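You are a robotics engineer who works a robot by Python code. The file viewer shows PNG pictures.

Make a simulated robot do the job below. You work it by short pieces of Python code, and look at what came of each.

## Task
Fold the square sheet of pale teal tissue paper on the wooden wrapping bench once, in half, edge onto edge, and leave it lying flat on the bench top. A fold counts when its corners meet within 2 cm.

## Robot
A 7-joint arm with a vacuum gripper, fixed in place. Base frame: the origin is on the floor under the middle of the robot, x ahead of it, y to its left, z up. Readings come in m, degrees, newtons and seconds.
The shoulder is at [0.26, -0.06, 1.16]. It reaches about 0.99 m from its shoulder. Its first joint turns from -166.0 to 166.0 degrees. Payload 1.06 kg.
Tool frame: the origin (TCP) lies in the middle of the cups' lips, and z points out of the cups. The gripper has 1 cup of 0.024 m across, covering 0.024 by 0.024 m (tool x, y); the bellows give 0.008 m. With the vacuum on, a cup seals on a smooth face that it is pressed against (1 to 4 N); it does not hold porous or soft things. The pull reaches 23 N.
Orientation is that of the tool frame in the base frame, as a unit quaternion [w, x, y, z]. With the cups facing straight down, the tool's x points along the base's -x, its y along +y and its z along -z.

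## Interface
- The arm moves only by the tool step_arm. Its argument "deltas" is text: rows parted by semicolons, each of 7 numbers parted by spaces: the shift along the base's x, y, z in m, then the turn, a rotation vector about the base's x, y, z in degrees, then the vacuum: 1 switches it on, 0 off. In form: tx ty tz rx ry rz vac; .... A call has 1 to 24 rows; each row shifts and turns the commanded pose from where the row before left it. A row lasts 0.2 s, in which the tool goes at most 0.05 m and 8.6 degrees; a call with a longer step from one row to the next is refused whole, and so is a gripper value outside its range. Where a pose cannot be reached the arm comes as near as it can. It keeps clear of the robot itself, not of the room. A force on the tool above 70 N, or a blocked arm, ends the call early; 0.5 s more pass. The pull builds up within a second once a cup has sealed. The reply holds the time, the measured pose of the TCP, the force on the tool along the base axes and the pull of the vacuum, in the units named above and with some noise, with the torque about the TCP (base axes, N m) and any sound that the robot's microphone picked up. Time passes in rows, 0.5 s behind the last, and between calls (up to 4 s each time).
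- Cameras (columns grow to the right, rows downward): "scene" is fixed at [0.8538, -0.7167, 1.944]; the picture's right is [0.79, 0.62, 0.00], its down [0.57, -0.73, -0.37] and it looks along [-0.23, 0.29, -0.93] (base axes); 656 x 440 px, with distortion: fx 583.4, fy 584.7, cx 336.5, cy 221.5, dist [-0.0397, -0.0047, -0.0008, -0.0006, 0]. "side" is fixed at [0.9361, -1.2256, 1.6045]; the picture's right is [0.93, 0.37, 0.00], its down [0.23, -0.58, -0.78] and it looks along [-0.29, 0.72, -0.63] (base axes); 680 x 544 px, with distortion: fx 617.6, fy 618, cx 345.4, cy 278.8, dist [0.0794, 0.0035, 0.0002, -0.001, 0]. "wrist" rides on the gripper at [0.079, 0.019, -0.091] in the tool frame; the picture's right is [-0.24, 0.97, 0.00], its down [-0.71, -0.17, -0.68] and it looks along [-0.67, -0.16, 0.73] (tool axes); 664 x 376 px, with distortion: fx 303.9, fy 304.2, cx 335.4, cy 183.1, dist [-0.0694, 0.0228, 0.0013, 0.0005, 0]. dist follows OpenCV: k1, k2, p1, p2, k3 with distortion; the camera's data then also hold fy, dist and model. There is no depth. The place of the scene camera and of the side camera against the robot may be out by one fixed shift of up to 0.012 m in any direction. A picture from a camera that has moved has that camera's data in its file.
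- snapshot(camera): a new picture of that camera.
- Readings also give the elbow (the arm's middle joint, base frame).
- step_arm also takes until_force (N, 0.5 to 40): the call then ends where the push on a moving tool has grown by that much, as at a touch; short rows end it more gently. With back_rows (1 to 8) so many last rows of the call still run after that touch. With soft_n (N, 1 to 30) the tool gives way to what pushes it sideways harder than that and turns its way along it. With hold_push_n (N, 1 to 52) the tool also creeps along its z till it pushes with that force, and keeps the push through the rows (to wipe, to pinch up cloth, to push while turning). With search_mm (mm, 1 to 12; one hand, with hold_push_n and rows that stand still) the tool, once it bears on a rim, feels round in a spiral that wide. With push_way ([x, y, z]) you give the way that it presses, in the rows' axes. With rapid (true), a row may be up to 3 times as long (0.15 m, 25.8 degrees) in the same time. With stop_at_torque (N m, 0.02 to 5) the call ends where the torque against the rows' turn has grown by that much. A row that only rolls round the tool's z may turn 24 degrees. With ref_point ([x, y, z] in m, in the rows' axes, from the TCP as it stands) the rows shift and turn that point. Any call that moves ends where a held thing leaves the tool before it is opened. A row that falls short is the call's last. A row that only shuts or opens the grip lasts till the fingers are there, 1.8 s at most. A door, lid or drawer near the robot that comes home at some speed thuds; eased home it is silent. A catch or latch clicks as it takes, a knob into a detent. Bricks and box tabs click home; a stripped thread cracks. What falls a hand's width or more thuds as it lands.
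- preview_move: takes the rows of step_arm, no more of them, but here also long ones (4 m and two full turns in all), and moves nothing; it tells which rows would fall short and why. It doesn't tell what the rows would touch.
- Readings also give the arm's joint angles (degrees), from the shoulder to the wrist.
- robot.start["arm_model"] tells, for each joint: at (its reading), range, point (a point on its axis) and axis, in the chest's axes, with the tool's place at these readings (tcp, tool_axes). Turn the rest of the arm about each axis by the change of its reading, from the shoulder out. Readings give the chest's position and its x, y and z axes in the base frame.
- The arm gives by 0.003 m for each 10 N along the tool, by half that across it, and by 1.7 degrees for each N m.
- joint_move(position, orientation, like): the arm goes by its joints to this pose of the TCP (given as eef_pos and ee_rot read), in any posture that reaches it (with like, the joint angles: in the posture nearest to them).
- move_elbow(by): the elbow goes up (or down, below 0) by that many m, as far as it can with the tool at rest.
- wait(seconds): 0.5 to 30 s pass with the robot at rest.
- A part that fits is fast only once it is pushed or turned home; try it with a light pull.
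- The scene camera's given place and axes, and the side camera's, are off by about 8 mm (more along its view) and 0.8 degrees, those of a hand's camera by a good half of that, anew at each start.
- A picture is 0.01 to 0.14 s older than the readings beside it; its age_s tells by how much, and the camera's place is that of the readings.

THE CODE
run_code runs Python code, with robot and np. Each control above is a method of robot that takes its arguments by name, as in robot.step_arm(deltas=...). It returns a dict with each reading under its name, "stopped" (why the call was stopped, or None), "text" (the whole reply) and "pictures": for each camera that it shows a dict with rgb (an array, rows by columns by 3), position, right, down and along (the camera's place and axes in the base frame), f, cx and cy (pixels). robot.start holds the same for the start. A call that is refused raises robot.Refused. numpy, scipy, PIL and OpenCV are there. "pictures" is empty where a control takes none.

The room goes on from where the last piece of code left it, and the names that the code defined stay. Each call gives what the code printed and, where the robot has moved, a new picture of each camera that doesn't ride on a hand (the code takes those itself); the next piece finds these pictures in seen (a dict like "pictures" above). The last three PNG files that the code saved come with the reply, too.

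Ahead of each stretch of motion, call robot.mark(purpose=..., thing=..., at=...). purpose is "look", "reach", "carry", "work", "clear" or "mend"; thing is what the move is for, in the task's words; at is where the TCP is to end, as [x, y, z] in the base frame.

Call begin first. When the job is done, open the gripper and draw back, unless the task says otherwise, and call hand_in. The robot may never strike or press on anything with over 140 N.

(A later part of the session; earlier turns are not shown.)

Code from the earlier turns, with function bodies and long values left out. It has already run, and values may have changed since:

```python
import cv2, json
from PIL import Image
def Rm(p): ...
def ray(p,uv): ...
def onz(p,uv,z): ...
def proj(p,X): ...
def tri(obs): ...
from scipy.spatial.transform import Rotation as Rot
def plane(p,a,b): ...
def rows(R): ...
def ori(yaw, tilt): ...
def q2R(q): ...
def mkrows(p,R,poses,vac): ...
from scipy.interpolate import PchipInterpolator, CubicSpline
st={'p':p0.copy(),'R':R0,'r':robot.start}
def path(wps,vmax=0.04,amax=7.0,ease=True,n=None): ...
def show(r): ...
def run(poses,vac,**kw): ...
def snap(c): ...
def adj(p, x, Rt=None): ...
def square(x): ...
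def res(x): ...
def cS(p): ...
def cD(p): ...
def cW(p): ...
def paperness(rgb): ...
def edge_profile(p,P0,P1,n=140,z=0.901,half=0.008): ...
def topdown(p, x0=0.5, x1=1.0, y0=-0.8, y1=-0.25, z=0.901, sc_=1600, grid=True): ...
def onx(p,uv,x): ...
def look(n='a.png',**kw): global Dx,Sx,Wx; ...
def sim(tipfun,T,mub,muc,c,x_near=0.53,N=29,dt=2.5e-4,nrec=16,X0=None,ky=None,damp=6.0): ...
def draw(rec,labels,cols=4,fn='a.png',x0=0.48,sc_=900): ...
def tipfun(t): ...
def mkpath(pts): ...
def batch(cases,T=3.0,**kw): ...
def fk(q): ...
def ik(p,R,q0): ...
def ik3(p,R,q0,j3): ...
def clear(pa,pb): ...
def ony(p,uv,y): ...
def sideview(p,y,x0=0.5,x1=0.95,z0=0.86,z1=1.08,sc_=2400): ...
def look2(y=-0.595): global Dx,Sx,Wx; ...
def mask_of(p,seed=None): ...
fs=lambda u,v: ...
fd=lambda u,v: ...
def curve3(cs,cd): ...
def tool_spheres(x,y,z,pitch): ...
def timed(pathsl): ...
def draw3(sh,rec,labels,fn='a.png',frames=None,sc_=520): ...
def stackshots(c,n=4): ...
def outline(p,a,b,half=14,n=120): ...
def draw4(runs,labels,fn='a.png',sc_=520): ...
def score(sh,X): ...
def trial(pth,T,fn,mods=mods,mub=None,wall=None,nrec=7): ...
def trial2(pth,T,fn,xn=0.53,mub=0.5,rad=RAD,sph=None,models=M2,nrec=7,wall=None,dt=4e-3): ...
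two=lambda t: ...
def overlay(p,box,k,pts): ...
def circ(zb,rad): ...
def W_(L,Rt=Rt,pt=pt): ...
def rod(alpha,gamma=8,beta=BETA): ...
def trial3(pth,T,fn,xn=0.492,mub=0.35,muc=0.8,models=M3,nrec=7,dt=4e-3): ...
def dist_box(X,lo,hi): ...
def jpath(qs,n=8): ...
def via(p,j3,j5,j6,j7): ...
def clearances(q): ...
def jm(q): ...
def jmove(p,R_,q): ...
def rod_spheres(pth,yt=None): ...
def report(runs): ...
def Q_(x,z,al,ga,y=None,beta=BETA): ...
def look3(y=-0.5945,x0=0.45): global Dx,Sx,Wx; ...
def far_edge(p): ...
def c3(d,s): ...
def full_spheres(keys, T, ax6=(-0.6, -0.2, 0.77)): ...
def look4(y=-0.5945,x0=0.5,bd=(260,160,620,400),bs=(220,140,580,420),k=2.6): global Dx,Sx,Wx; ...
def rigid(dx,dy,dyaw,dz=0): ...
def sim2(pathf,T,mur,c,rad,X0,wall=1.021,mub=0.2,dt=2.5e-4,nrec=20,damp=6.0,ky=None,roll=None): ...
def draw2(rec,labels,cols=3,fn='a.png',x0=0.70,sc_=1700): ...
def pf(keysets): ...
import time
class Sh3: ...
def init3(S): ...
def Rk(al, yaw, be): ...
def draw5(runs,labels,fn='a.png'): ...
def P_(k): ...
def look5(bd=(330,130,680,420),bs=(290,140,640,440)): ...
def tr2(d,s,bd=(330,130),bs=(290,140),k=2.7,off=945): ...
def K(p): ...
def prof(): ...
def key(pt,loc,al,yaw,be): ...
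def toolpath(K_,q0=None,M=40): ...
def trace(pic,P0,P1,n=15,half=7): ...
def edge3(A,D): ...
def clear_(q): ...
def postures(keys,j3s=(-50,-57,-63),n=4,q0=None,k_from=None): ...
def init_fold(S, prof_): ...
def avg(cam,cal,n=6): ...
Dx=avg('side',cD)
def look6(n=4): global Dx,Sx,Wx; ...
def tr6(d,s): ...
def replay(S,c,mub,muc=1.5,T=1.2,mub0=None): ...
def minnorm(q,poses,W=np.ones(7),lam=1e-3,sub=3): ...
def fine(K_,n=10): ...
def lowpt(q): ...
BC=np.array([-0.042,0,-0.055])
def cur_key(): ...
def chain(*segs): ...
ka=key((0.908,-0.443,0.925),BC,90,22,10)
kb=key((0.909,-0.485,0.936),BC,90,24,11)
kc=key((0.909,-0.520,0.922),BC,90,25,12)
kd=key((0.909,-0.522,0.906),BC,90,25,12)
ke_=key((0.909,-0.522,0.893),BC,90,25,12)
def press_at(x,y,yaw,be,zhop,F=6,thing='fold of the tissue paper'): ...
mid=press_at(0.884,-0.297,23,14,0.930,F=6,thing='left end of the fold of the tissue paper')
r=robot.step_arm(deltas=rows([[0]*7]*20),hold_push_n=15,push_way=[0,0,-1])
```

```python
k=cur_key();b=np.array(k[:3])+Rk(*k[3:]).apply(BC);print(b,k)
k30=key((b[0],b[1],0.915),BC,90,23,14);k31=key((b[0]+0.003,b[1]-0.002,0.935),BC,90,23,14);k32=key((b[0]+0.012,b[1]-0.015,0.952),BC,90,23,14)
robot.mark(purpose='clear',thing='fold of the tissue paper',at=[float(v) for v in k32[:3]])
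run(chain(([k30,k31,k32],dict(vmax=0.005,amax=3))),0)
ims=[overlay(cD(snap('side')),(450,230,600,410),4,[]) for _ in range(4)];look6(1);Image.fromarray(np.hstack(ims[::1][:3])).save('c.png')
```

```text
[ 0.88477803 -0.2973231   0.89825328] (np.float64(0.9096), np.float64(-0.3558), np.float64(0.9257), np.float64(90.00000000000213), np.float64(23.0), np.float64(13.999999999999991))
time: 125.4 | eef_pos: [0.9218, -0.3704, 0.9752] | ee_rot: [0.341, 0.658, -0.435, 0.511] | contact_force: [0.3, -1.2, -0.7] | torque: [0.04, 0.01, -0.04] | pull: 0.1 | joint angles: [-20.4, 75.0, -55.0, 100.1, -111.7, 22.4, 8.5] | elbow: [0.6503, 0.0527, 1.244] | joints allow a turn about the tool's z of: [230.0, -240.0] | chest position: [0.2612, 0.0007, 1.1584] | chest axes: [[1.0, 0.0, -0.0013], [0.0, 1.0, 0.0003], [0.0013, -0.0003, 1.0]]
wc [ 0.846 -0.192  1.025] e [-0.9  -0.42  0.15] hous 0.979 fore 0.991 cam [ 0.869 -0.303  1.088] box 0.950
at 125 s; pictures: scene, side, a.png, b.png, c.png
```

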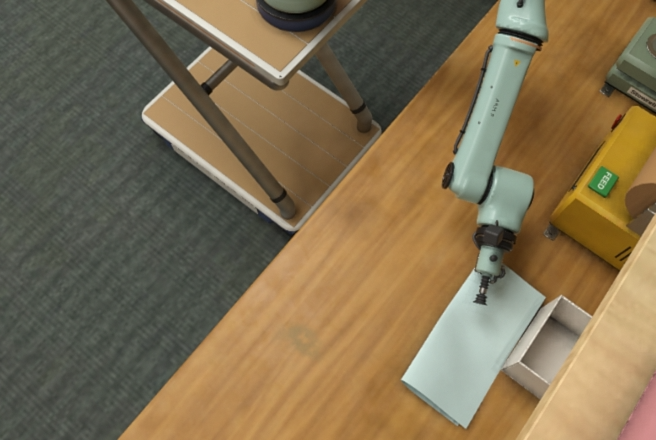

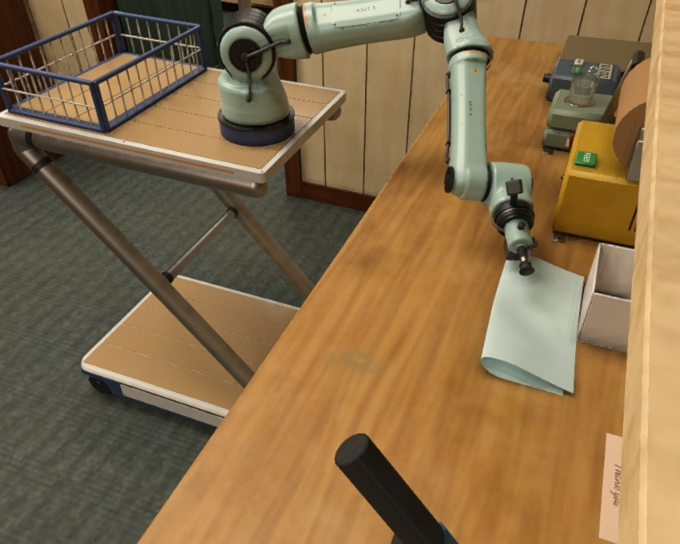

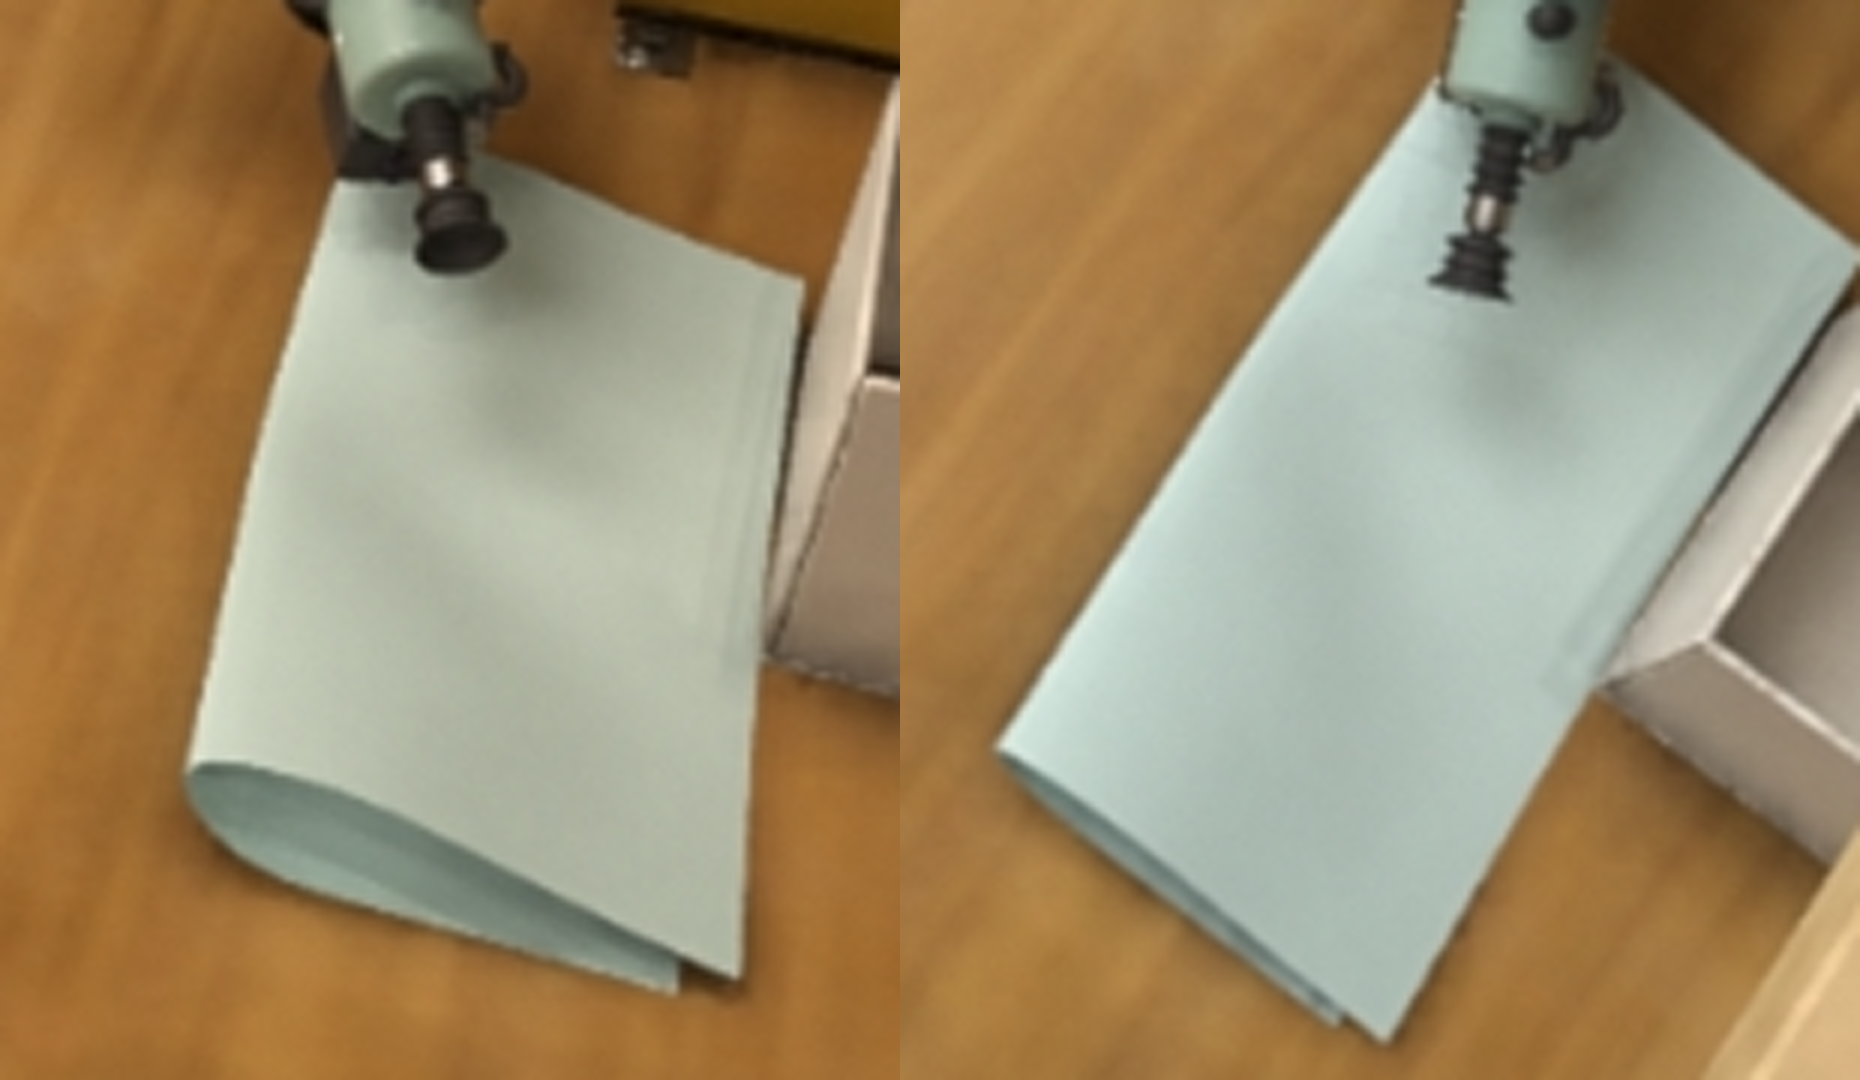

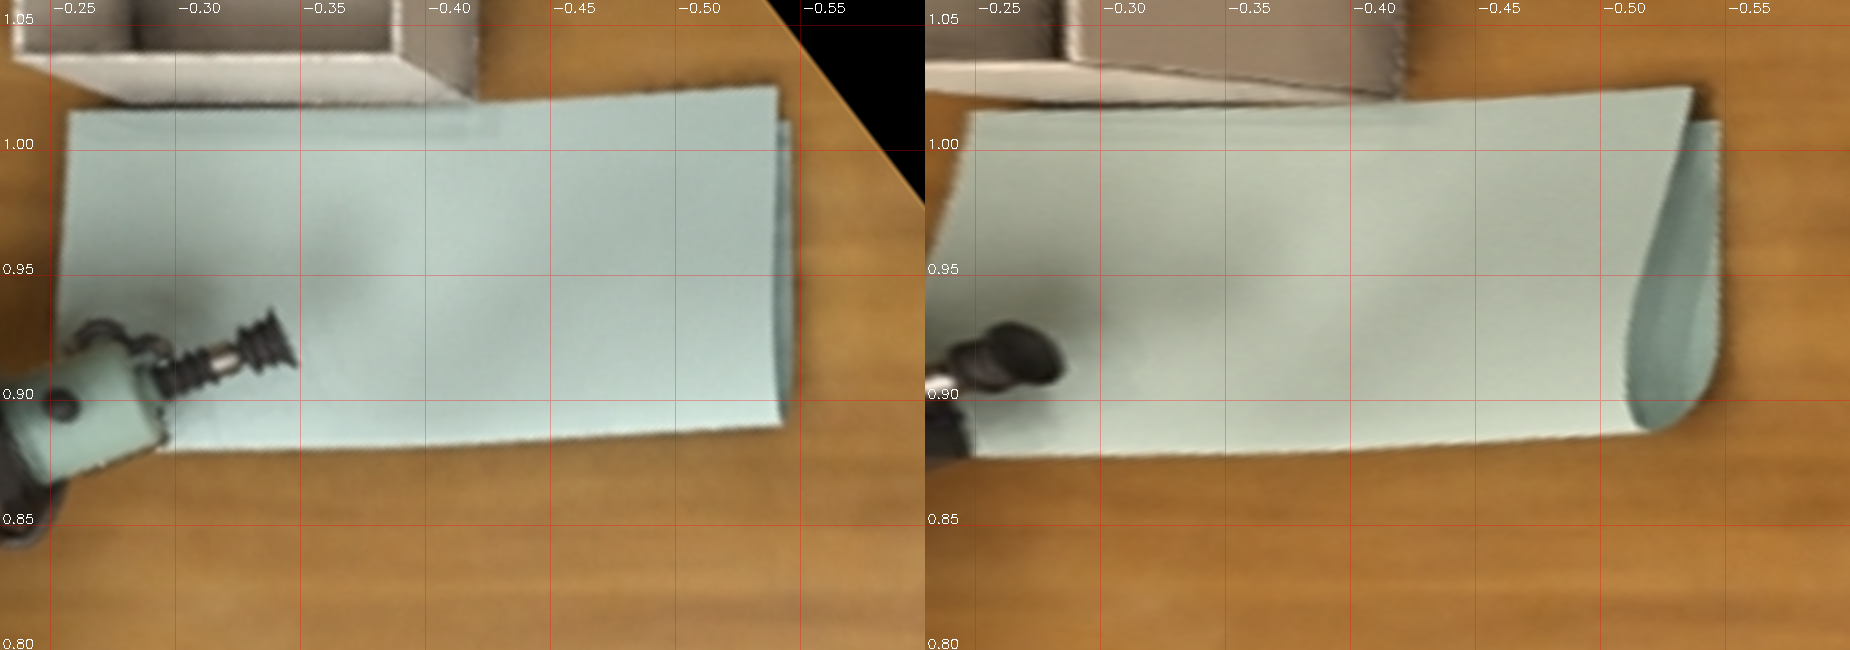

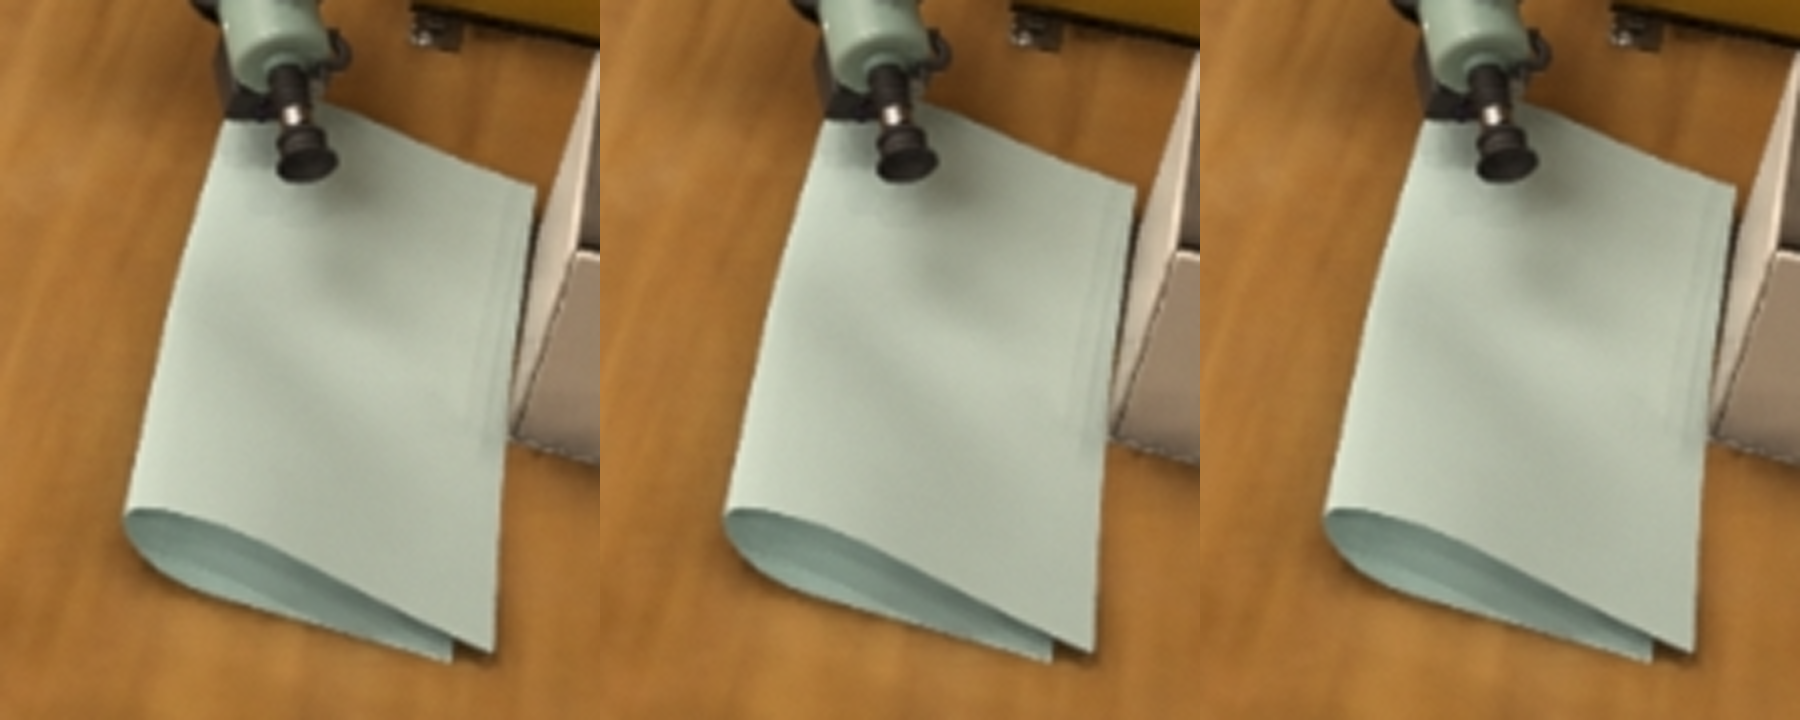

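```python
look6(8)
print('A',tr6((804,283),(1860,257)),'C',tr6((678,995),(1337,1027)),'D',tr6((741,978),(1387,1044)),'apexR',tr6((187,775),(996,747)))
a=sideview(Dx,-0.547,x0=0.86,x1=1.04,z0=0.89,z1=0.96,sc_=8000);b=sideview(Dx,-0.268,x0=0.86,x1=1.04,z0=0.89,z1=0.96,sc_=8000)
Image.fromarray(np.vstack([a,b])).save('a.png')
```

```text
wc [ 0.846 -0.192  1.025] e [-0.9  -0.42  0.15] hous 0.979 fore 0.991 cam [ 0.869 -0.303  1.088] box 0.950
A (array([ 1.01380067, -0.26391812,  0.91144287]), [array([-0.4, -0. ]), array([0.3, 0.2])]) C (array([ 1.01255774, -0.54510436,  0.89843606]), [array([-0., -0.]), array([0., 0.])]) D (array([ 1.02509402, -0.54150311,  0.90636322]), [array([0., 0.]), array([-0., -0.])]) apexR (array([ 0.8894506 , -0.54675616,  0.92773139]), [array([-0.2, -0. ]), array([0.1, 0.1])])
at 125 s; pictures: b.png, c.png, a.png
```

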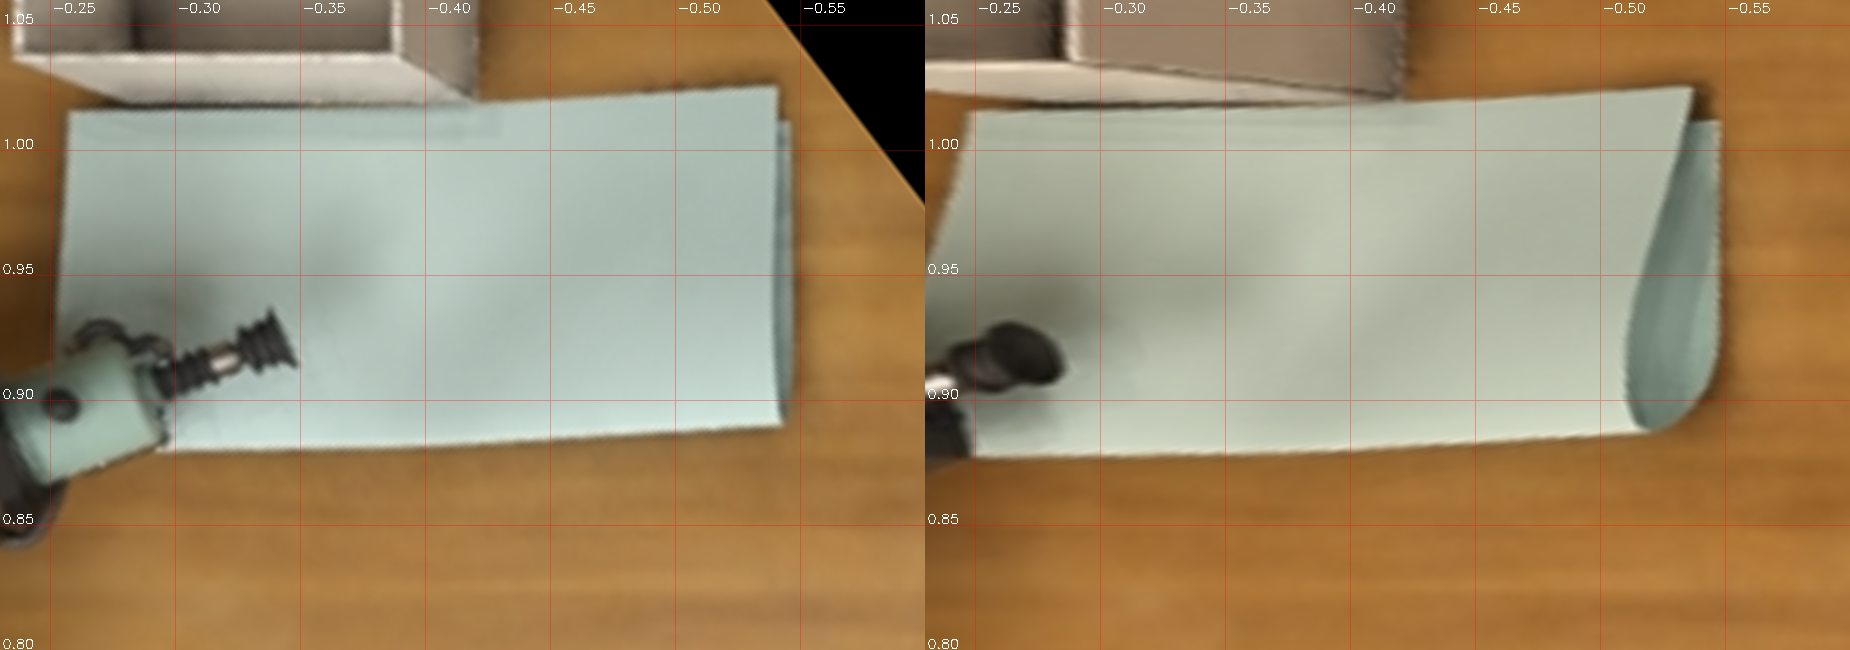

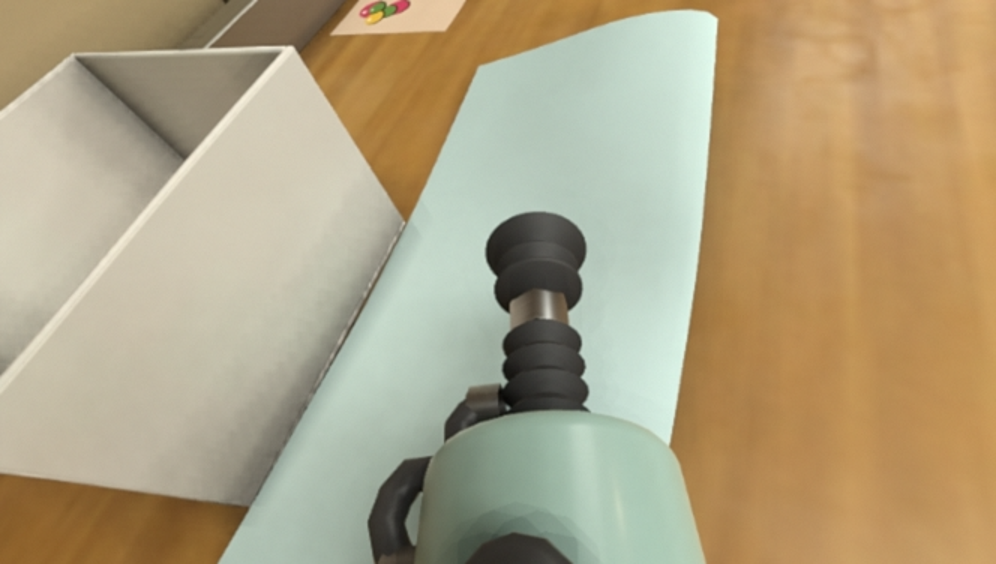

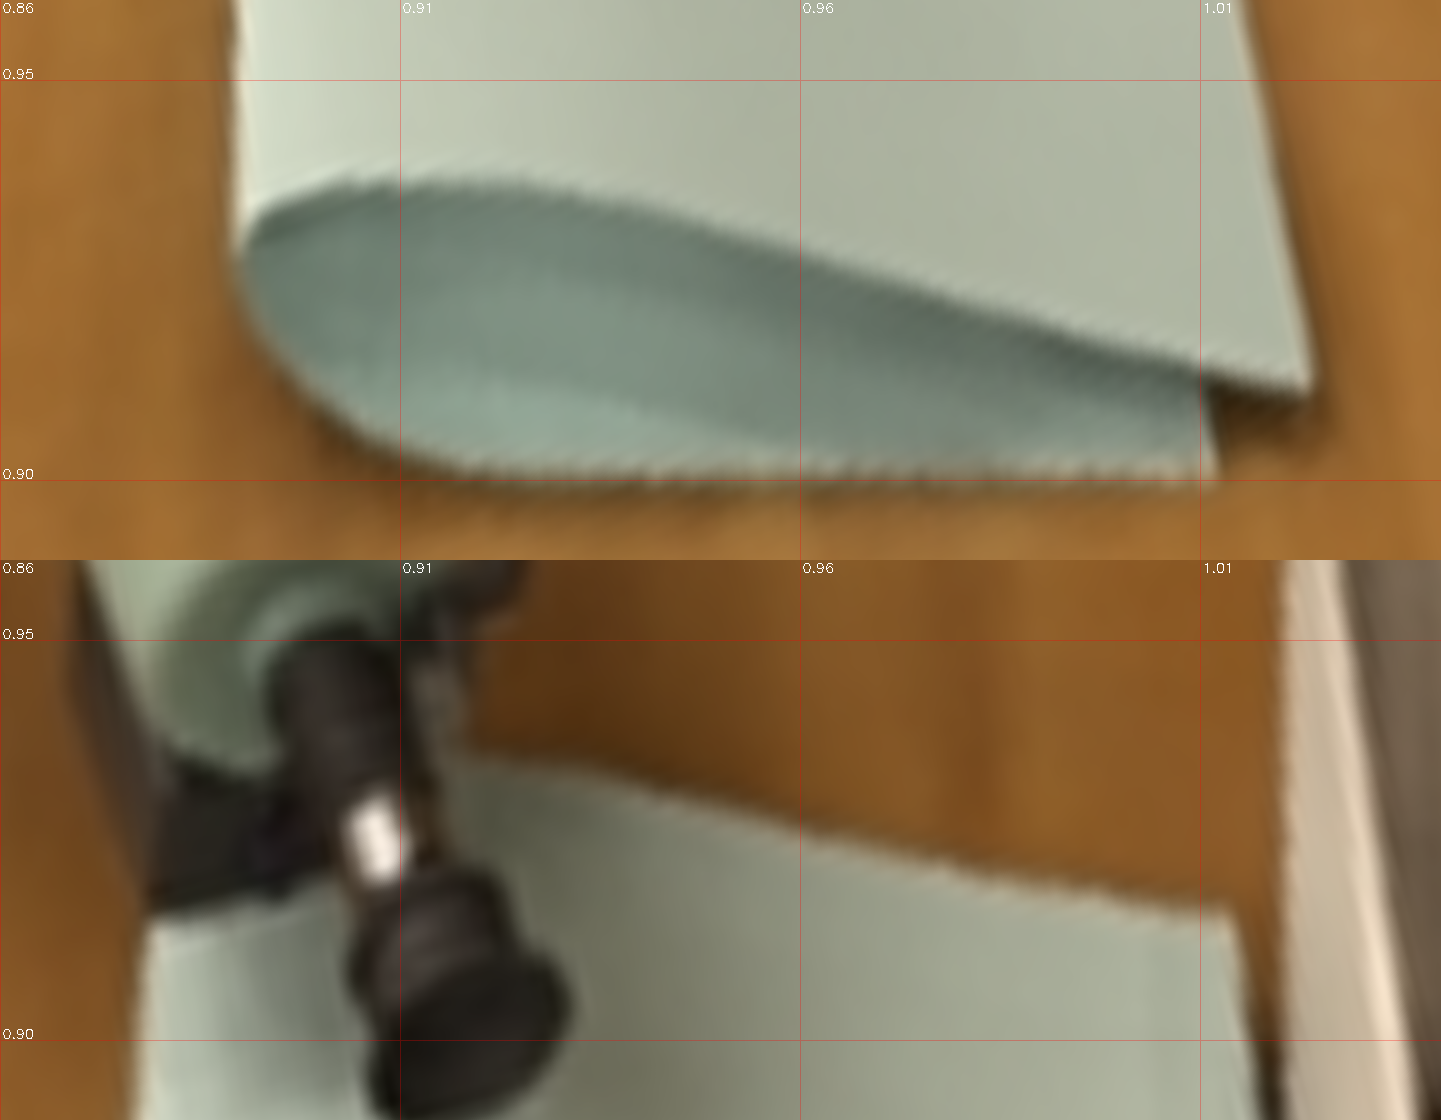

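```python
from scipy.optimize import minimize
LAW={'lin':lambda t:0.5*t**2,'sin':lambda t:1-np.cos(t),'half':lambda t:4*(1-np.cos(t/2))}
def chain_eq(N,c,law,a0):
    h=0.28/(N-1);k=c**3/h;w=np.ones(N)*h;w[[0,-1]]=h/2
    def pts(a): return np.r_[0,np.cumsum(-h*np.exp(-1j*a))]   # from far edge, heading -x, turning upward
    def E(a):
        z=pts(a).imag;return 1e3*(k*LAW[law](np.diff(a)).sum()+w@z+3e3*(np.minimum(z,0)**2).sum())
    r=minimize(E,a0,method='SLSQP',options=dict(maxiter=500,ftol=1e-10),bounds=[(x-0.25,x+0.25) for x in a0])
    for _ in range(25): r=minimize(E,r.x,method='SLSQP',options=dict(maxiter=200,ftol=1e-10),bounds=[(x-0.1,x+0.1) for x in r.x])
    return pts(r.x),r.x
obs=np.array([(1.012,0.9),(0.96,0.9),(0.925,0.9),(0.91,0.903),(0.90,0.9095),(0.893,0.918),(0.889,0.927),(0.893,0.932),(0.905,0.935),(0.925,0.935),(0.945,0.9305),(0.96,0.926),(0.99,0.9165),(1.025,0.907)])
oc=(obs[:,0]-1.012)+1j*(obs[:,1]-0.9);d=np.r_[0,np.cumsum(abs(np.diff(oc)))];print('arc',d[-1],d[6])
for N in (7,8,9,11,13,17):
    u=np.linspace(0,d[-1],N);Pn=np.interp(u,d,oc.real)+1j*np.interp(u,d,oc.imag);a0=np.unwrap(-np.angle(-np.diff(Pn)));print('N',N,'seen hinges',np.degrees(np.diff(a0)).round(0))
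    for law in LAW:
        o=[]
        for c in (0.03,0.04,0.05,0.06,0.07):
            p,a=chain_eq(N,c,law,a0);o.append(f'c{c}: h{p.imag.max()*1000:.0f} d{-p[-1].real*1000:.0f} m{np.degrees(np.diff(a)).max():.0f}')
        print('  ',law,' | '.join(o))
```

```text
arc 0.27775164900157157 0.13508413455722368
N 7 seen hinges [  1.  44. 131.  20.  -1.]
   lin c0.03: h0 d-0 m180 | c0.04: h12 d3 m165 | c0.05: h33 d21 m134 | c0.06: h106 d201 m54 | c0.07: h94 d234 m34
   sin c0.03: h0 d-0 m180 | c0.04: h0 d-0 m180 | c0.05: h0 d-0 m180 | c0.06: h0 d-0 m180 | c0.07: h0 d-0 m180
   half c0.03: h0 d-0 m180 | c0.04: h4 d0 m175 | c0.05: h15 d4 m161 | c0.06: h37 d14 m133 | c0.07: h94 d234 m34
N 8 seen hinges [  0.  20. 100.  68.   9.  -2.]
   lin c0.03: h5 d-39 m172 | c0.04: h20 d-32 m150 | c0.05: h40 d11 m90 | c0.06: h100 d214 m36 | c0.07: h86 d241 m31
   sin c0.03: h0 d-40 m180 | c0.04: h0 d-40 m180 | c0.05: h0 d-40 m180 | c0.06: h0 d-40 m180 | c0.07: h0 d-40 m180
   half c0.03: h0 d-40 m180 | c0.04: h8 d-38 m168 | c0.05: h24 d-31 m144 | c0.06: h49 d-25 m105 | c0.07: h86 d240 m31
N 9 seen hinges [  0.   7.  50. 115.  23.   3.  -2.]
   lin c0.03: h9 d3 m165 | c0.04: h27 d17 m130 | c0.05: h45 d15 m100 | c0.06: h110 d190 m50 | c0.07: h95 d231 m32
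   sin c0.03: h0 d-0 m180 | c0.04: h0 d-0 m180 | c0.05: h0 d-0 m180 | c0.06: h0 d-0 m180 | c0.07: h0 d-0 m180
   half c0.03: h3 d0 m175 | c0.04: h14 d5 m156 | c0.05: h39 d14 m112 | c0.06: h110 d187 m52 | c0.07: h96 d231 m32
N 11 seen hinges [  0.   0.  17.  46. 106.  20.   8.  -0.  -2.]
   lin c0.03: h17 d9 m142 | c0.04: h33 d-9 m98 | c0.05: h44 d23 m78 | c0.06: h55 d-13 m62 | c0.07: h98 d227 m28
   sin c0.03: h0 d-0 m180 | c0.04: h0 d-0 m180 | c0.05: h0 d-0 m180 | c0.06: h0 d-0 m180 | c0.07: h100 d225 m30
   half c0.03: h8 d2 m163 | c0.04: h28 d5 m120 | c0.05: h42 d21 m83 | c0.06: h54 d-13 m63 | c0.07: h99 d227 m29
N 13 seen hinges [ 0.  0.  3. 22. 43. 99. 19.  9.  2. -1. -1.]
   lin c0.03: h22 d-27 m109 | c0.04: h34 d8 m86 | c0.05: h46 d36 m62 | c0.06: h116 d176 m34 | c0.07: h100 d226 m23
   sin c0.03: h0 d-0 m180 | c0.04: h0 d-0 m180 | c0.05: h0 d-0 m180 | c0.06: h49 d5 m63 | c0.07: h101 d224 m24
   half c0.03: h16 d-41 m139 | c0.04: h32 d4 m94 | c0.05: h45 d36 m63 | c0.06: h116 d174 m34 | c0.07: h100 d225 m24
N 17 seen hinges [ 0.  0.  0.  0. 13. 27. 35. 88. 17. 12.  3.  2. -0. -2. -0.]
   lin c0.03: h25 d-32 m87 | c0.04: h35 d-11 m60 | c0.05: h80 d91 m41 | c0.06: h117 d173 m25 | c0.07: h100 d227 m16
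   sin c0.03: h0 d-35 m180 | c0.04: h24 d-28 m96 | c0.05: h63 d78 m45 | c0.06: h118 d166 m26 | c0.07: h101 d225 m16
   half c0.03: h24 d-32 m95 | c0.04: h34 d-12 m62 | c0.05: h76 d88 m42 | c0.06: h117 d172 m25 | c0.07: h100 d226 m16
at 125 s; pictures: none, as the robot has not moved
```

```python
a0_=sideview(Dx,-0.547,x0=0.86,x1=1.04,z0=0.89,z1=0.96,sc_=8000);Dx0=Dx
t0=time.time();r=robot.wait(seconds=30);show(r);print(time.time()-t0)
look6(8)
a=sideview(Dx,-0.547,x0=0.86,x1=1.04,z0=0.89,z1=0.96,sc_=8000)
Image.fromarray(np.vstack([a0_,a])).save('a.png')
dd=np.clip(128+2*(Dx['rgb'].astype(int)-Dx0['rgb'].astype(int)),0,255).astype(np.uint8)[230:410,450:600]
Image.fromarray(cv2.resize(dd,None,fx=5,fy=5,interpolation=cv2.INTER_CUBIC)).save('c.png')
```

```text
time: 155.4 | eef_pos: [0.9218, -0.3703, 0.9751] | ee_rot: [0.34, 0.658, -0.435, 0.512] | contact_force: [-0.3, -0.3, 0.1] | mean force: [-0.01, -0.02, 0.0] | torque: [0.01, -0.02, -0.01] | pull: 0.0 | joint angles: [-20.4, 75.0, -55.0, 100.1, -111.7, 22.4, 8.5] | elbow: [0.6503, 0.0527, 1.244] | chest position: [0.2612, 0.0007, 1.1584] | chest axes: [[1.0, 0.0, -0.0013], [0.0, 1.0, 0.0003], [0.0013, -0.0003, 1.0]]
26.36504554748535
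wc [ 0.846 -0.192  1.025] e [-0.9  -0.42  0.15] hous 0.979 fore 0.991 cam [ 0.869 -0.303  1.088] box 0.950
at 155 s; pictures: scene, side, b.png, a.png, c.png
```

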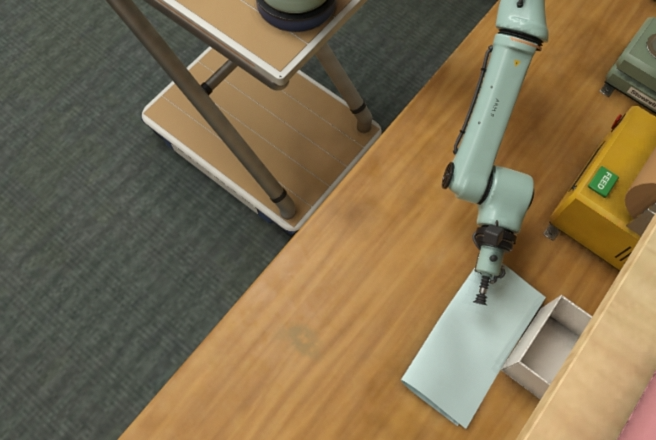

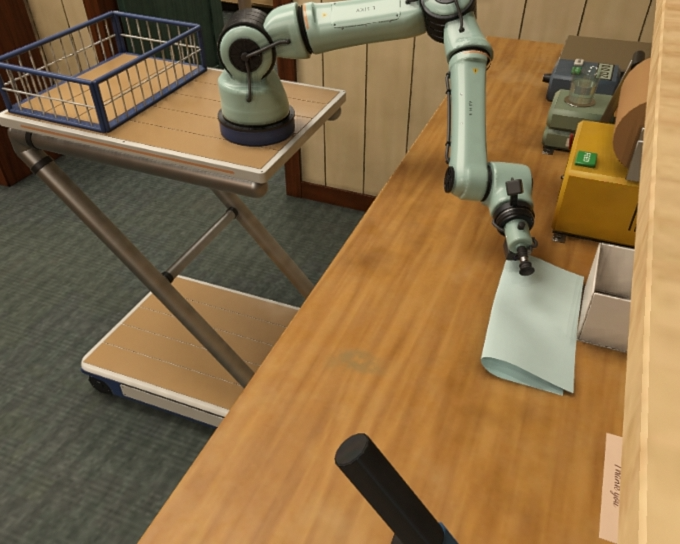

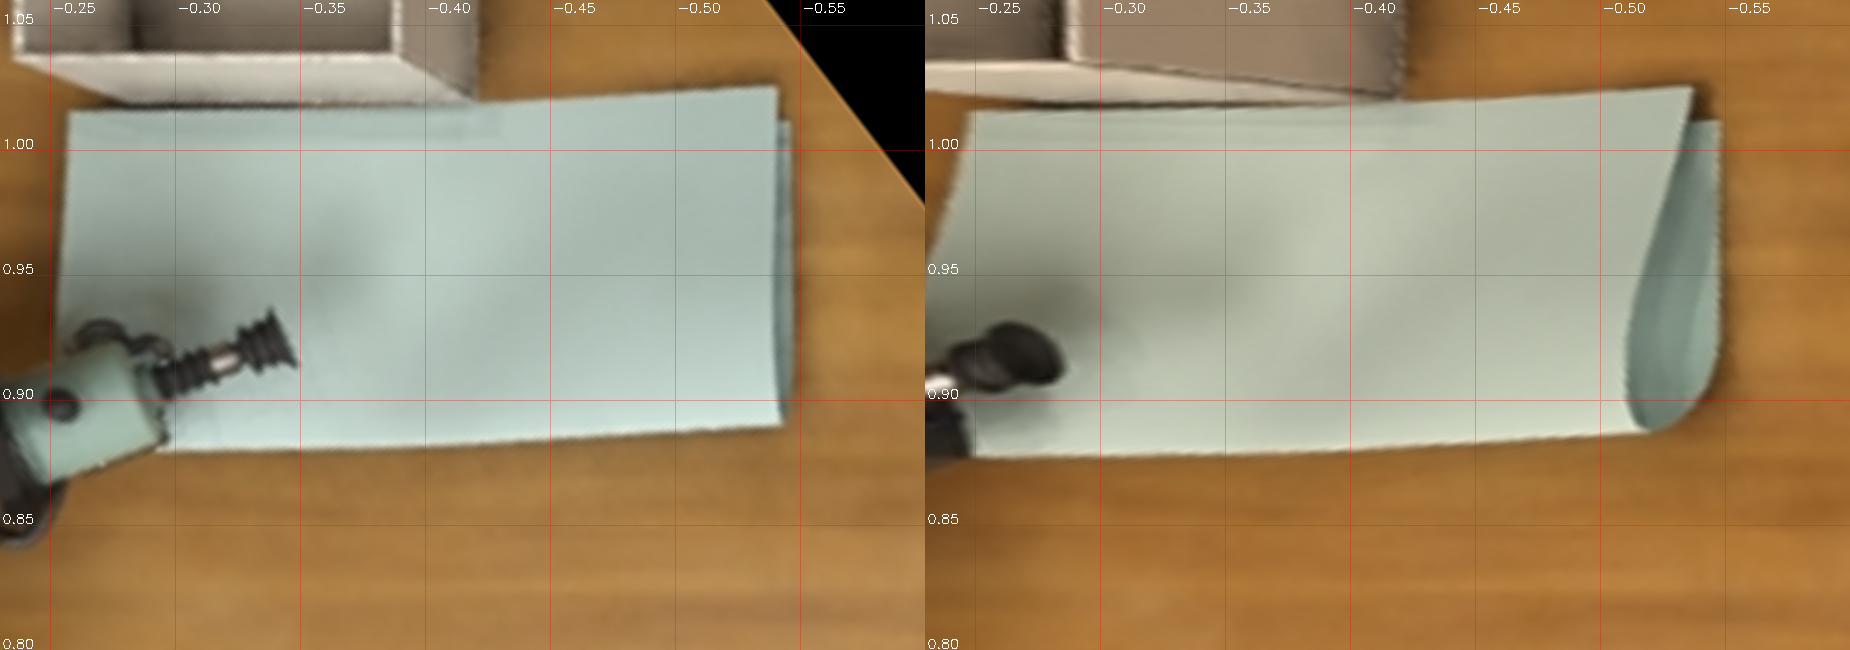

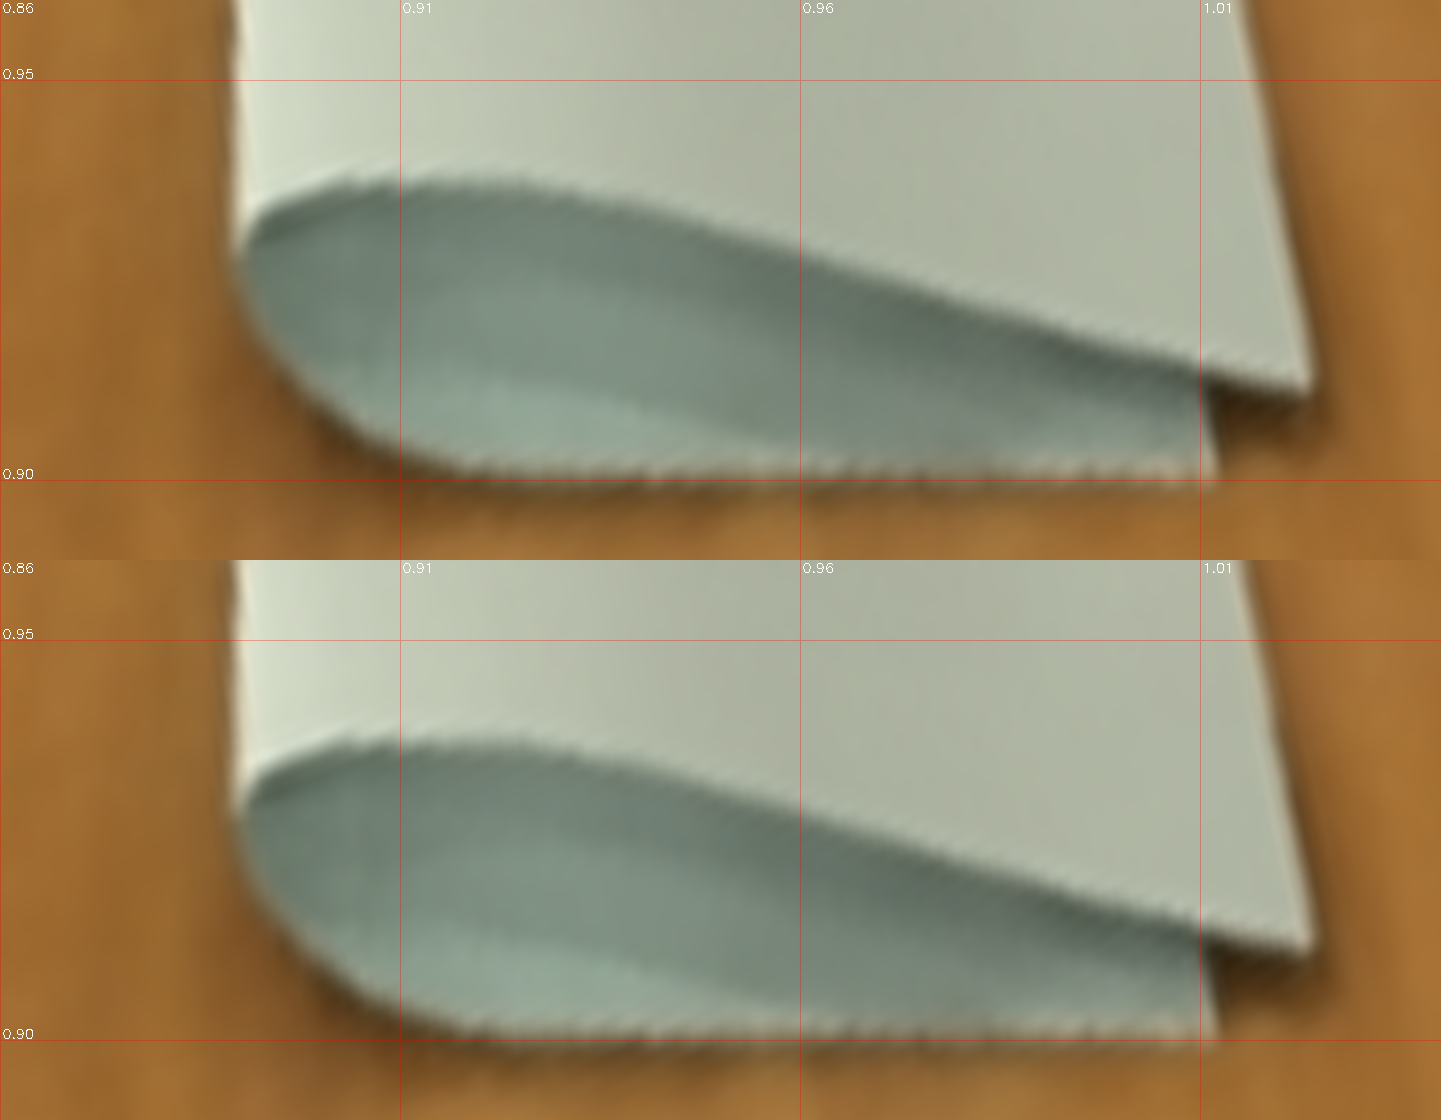

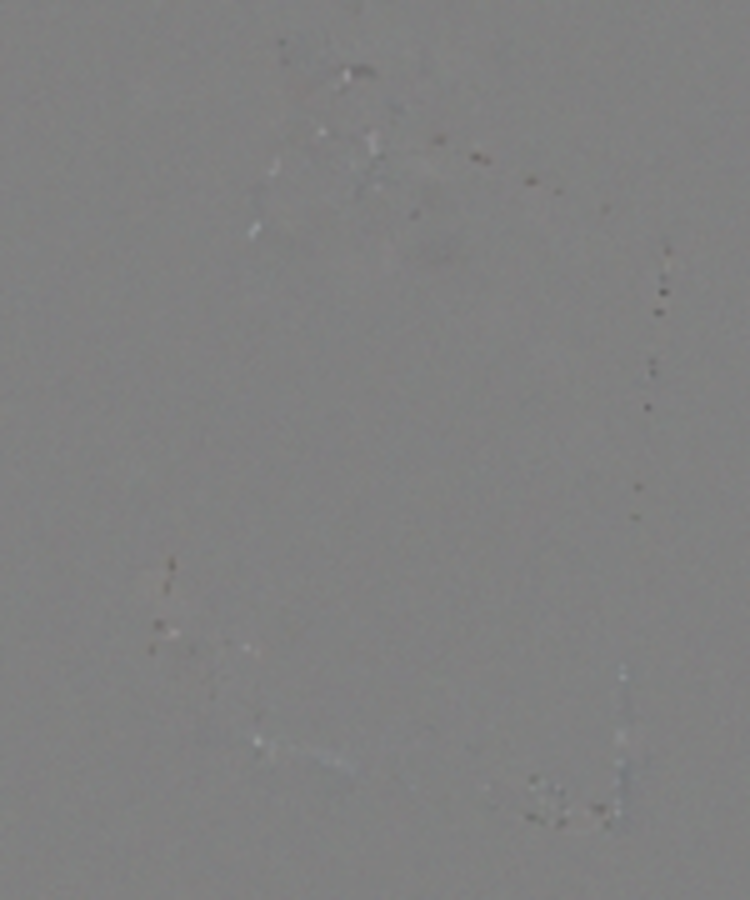

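```python
def chain_eq2(N,c,law,a0,delta,rest=None):
    h=0.28/(N-1);k=c**3/h;w=np.ones(N)*h;w[[0,-1]]=h/2;rest=np.zeros(N-2) if rest is None else np.radians(rest)
    def pts(a): return np.r_[0,np.cumsum(-h*np.exp(-1j*a))]
    def E(a):
        p=pts(a);z=p.imag;return 1e3*(k*LAW[law](np.diff(a)-rest).sum()+w@z+3e3*(np.minimum(z,0)**2).sum()+(0 if delta is None else 1e3*(p[-1].real+delta)**2))
    x=a0
    for _ in range(25): x=minimize(E,x,method='SLSQP',options=dict(maxiter=200,ftol=1e-11),bounds=[(v-0.1,v+0.1) for v in x]).x
    p=pts(x);return p,x,(0 if delta is None else 2e3*(p[-1].real+delta)),6e3*max(-p[-1].imag,0)
for N,c,law in ((7,0.05,'lin'),(7,0.06,'half'),(9,0.044,'lin'),(13,0.04,'lin')):
    u=np.linspace(0,d[-1],N);Pn=np.interp(u,d,oc.real)+1j*np.interp(u,d,oc.imag);a0=np.unwrap(-np.angle(-np.diff(Pn)));print(N,c,law)
    for dl in (-0.02,-0.013,-0.006,0,0.007,0.015,None):
        p,a,H,V=chain_eq2(N,c,law,a0,dl);print('  d',dl,'h',round(p.imag.max()*1000,1),'tipz',round(p[-1].imag*1000,1),'H',round(H,3),'V',round(V,3),np.degrees(np.diff(a)).round(0))
```

```text
7 0.05 lin
  d -0.02 h 43.5 tipz -0.0 H -0.003 V 0.029 [  0.  69. 114.  27.  -7.]
  d -0.013 h 40.2 tipz -0.0 H -0.012 V 0.024 [  0.  58. 121.  29.  -6.]
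  d -0.006 h 37.2 tipz -0.0 H -0.023 V 0.019 [  0.  46. 130.  31.  -5.]
  d 0 h 32.3 tipz -0.0 H -0.037 V 0.015 [ -0.  31. 139.  33.  -4.]
  d 0.007 h 24.4 tipz -0.0 H -0.04 V 0.015 [ -0.   7. 149.  40.  -2.]
  d 0.015 h 29.2 tipz -0.0 H -0.011 V 0.014 [ -0.   0. 141.  55.   4.]
  d None h 33.4 tipz -0.0 H 0 V 0.014 [ -0.   0. 134.  63.   9.]
7 0.06 half
  d -0.02 h 46.7 tipz -0.0 H -0.006 V 0.013 [  0.  73. 105.  31.   3.]
  d -0.013 h 45.8 tipz -0.0 H -0.011 V 0.009 [  0.  63. 112.  33.   4.]
  d -0.006 h 43.5 tipz -0.0 H -0.017 V 0.005 [  0.  51. 120.  34.   4.]
  d 0 h 40.2 tipz -0.0 H -0.021 V 0.003 [  0.  39. 127.  37.   5.]
  d 0.007 h 36.7 tipz -0.0 H -0.015 V 0.002 [  0.  24. 134.  42.   7.]
  d 0.015 h 37.0 tipz -0.0 H 0.002 V 0.001 [ -0.  13. 132.  52.  12.]
  d None h 36.8 tipz -0.0 H 0 V 0.001 [ -0.  14. 133.  51.  11.]
9 0.044 lin
  d -0.02 h 35.3 tipz -0.0 H 0.002 V 0.038 [ -0.   0.  78. 100.  31.  -5. -17.]
  d -0.013 h 36.7 tipz -0.0 H -0.001 V 0.036 [ -0.   0.  66. 106.  35.  -3. -15.]
  d -0.006 h 37.0 tipz -0.0 H -0.004 V 0.033 [ -0.   0.  54. 112.  39.   0. -13.]
  d 0 h 36.4 tipz -0.0 H -0.006 V 0.031 [ -0.   0.  43. 116.  44.   2. -12.]
  d 0.007 h 35.2 tipz -0.0 H -0.007 V 0.028 [ -0.  -0.  29. 120.  50.   6. -10.]
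  d 0.015 h 34.2 tipz -0.0 H -0.006 V 0.025 [  0.  -0.  16. 119.  59.  11.  -8.]
  d None h 35.8 tipz -0.0 H 0 V 0.013 [ 0. -0.  0. 87. 92. 31.  3.]
13 0.04 lin
  d -0.02 h 34.5 tipz -0.0 H 0.002 V 0.03 [  0.  -0.  -0.  19.  79.  73.  34.   7.  -8. -14.  -9.]
  d -0.013 h 34.2 tipz -0.0 H -0.001 V 0.033 [  0.  -0.  -0.  10.  74.  79.  38.  10.  -7. -14. -10.]
  d -0.006 h 32.4 tipz -0.0 H -0.008 V 0.035 [  0.  -0.  -0.   1.  68.  85.  43.  12.  -5. -13. -11.]
  d 0 h 33.3 tipz -0.0 H -0.004 V 0.035 [  0.  -0.  -0.   0.  58.  86.  49.  16.  -3. -12. -12.]
  d 0.007 h 34.2 tipz -0.0 H -0.0 V 0.034 [  0.  -0.  -0.   0.  47.  86.  55.  20.  -0. -10. -11.]
  d 0.015 h 34.1 tipz -0.0 H 0.001 V 0.032 [  0.  -0.  -0.   0.  35.  83.  61.  26.   3.  -8. -10.]
  d None h 34.2 tipz -0.0 H 0 V 0.034 [  0.  -0.  -0.   0.  45.  86.  55.  21.   0. -10. -11.]
at 155 s; pictures: none, as the robot has not moved
```

```python
def tear(S,c):
    N=S.N;u=np.linspace(0,d[-1],N);ob=np.array([(0,0),(-0.05,0),(-0.09,0.001),(-0.112,0.008),(-0.122,0.024),(-0.112,0.041),(-0.09,0.044),(-0.05,0.027),(0,0.002)])@[1,1j]
    dd=np.r_[0,np.cumsum(abs(np.diff(ob)))];f=PchipInterpolator(dd,np.c_[ob.real,ob.imag]);Pn=f(np.linspace(0,dd[-1],N))@[1,1j];a0=np.unwrap(-np.angle(-np.diff(Pn)))
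    p=np.r_[0,np.cumsum(-S.h*np.exp(-1j*a0))][::-1];X=np.zeros((N,N,3))
    for j in range(N): X[:,j]=np.c_[1.012+p.real,np.full(N,-0.55+j*S.h),0.9+np.maximum(p.imag,0.001*(np.arange(N)<3))]
    return X.reshape(-1,3)
I_=Rot.identity()
def balls(keys):
    A=np.array(keys,float);f=PchipInterpolator(np.linspace(0,1,len(A)),A);return lambda t:(f(t),I_)
def desc(S,X):
    G=X.reshape(S.N,S.N,3);return 'h '+' '.join(f'{(G[:,j,2].max()-0.9)*1000:.0f}' for j in (0,S.N//4,S.N//2,3*S.N//4,-1))+f' | d {(G[-1,0,0]-G[0,0,0])*1000:.0f} {(G[-1,-1,0]-G[0,-1,0])*1000:.0f} tip {(G[0,0,2]-0.9)*1000:.0f} {(G[0,-1,2]-0.9)*1000:.0f}'
t0=time.time();FREE={}
for N,c in ((11,0.056),(11,0.060),(13,0.052),(13,0.056),(13,0.06),(15,0.05),(15,0.055)):
    S=Sh3(N,0);far=[[[0.9,-0.4,1.2]]]*2
    X=S.go(tear(S,c),balls(far),1.5,c,0.3,[0.4],[0.012],nrec=1,dt=0.005,damp=10,wall=None)[-1][0];FREE[N,c]=(S,X);print(N,c,desc(S,X),round(time.time()-t0))
```

```text
11 0.056 h 38 42 42 46 47 | d 70 -24 tip 11 1 1
11 0.06 h 51 53 52 50 51 | d 95 -2 tip 45 3 2
13 0.052 h 36 39 40 43 43 | d 65 -31 tip 4 1 3
13 0.056 h 41 43 45 47 49 | d 76 -30 tip 14 1 5
13 0.06 h 57 57 55 54 53 | d 110 0 tip 56 18 7
15 0.05 h 36 37 40 42 42 | d 64 -34 tip 3 1 9
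15 0.055 h 40 42 45 47 49 | d 77 -33 tip 12 1 11
at 155 s; pictures: none, as the robot has not moved
```

```python
t0=time.time();FREE={}
for N,c in ((11,0.058),(11,0.064),(13,0.05),(13,0.057),(15,0.05)):
    S=Sh3(N,2)
    X=S.go(tear(S,c),balls(far),1.2,c,0.3,[0.4],[0.012],nrec=1,dt=0.005,damp=10,wall=None)[-1][0];FREE[N,c]=(S,X);print(N,c,desc(S,X),round(time.time()-t0))
    hm=X[:,2].max()
    if 0.92<hm<0.96:
        xa=X[:,0].min()+0.02
        kp=[[[xa,-0.30,z]] for z in (0.97,0.94,0.9135,0.9125,0.9125,0.9125)]
        X1=S.go(X,balls(kp),1.2,c,0.3,[0.4],[0.012],nrec=1,dt=0.005,damp=10,wall=None)[-1][0];print('    pressed left:',desc(S,X1))
        X2=S.go(X1,balls([[[xa,-0.30,z]] for z in (0.9125,0.94,0.97,0.97,0.97)]),1.2,c,0.3,[0.4],[0.012],nrec=1,dt=0.005,damp=10,wall=None)[-1][0];print('    released:',desc(S,X2))
```

```text
11 0.058 h 38 37 38 37 38 | d 12 12 tip 1 1 1
    pressed left: h 1 1 1 1 1 | d 0 0 tip 1 1
    released: h 1 1 1 1 1 | d 0 0 tip 1 1
11 0.064 h 118 119 119 119 118 | d 109 109 tip 118 118 3
13 0.05 h 36 35 36 35 36 | d 10 10 tip 1 1 4
    pressed left: h 1 1 1 1 1 | d 0 0 tip 1 1
    released: h 1 1 1 1 1 | d 0 0 tip 1 1
13 0.057 h 48 47 48 47 48 | d 4 4 tip 1 1 7
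    pressed left: h 46 35 24 9 1 | d 6 -0 tip 7 1
    released: h 48 47 48 47 48 | d 17 17 tip 1 1
15 0.05 h 42 43 43 43 42 | d 2 2 tip 1 1 11
    pressed left: h 42 36 24 6 1 | d 6 -0 tip 2 1
    released: h 42 43 43 43 42 | d 8 9 tip 1 1
at 155 s; pictures: none, as the robot has not moved
```

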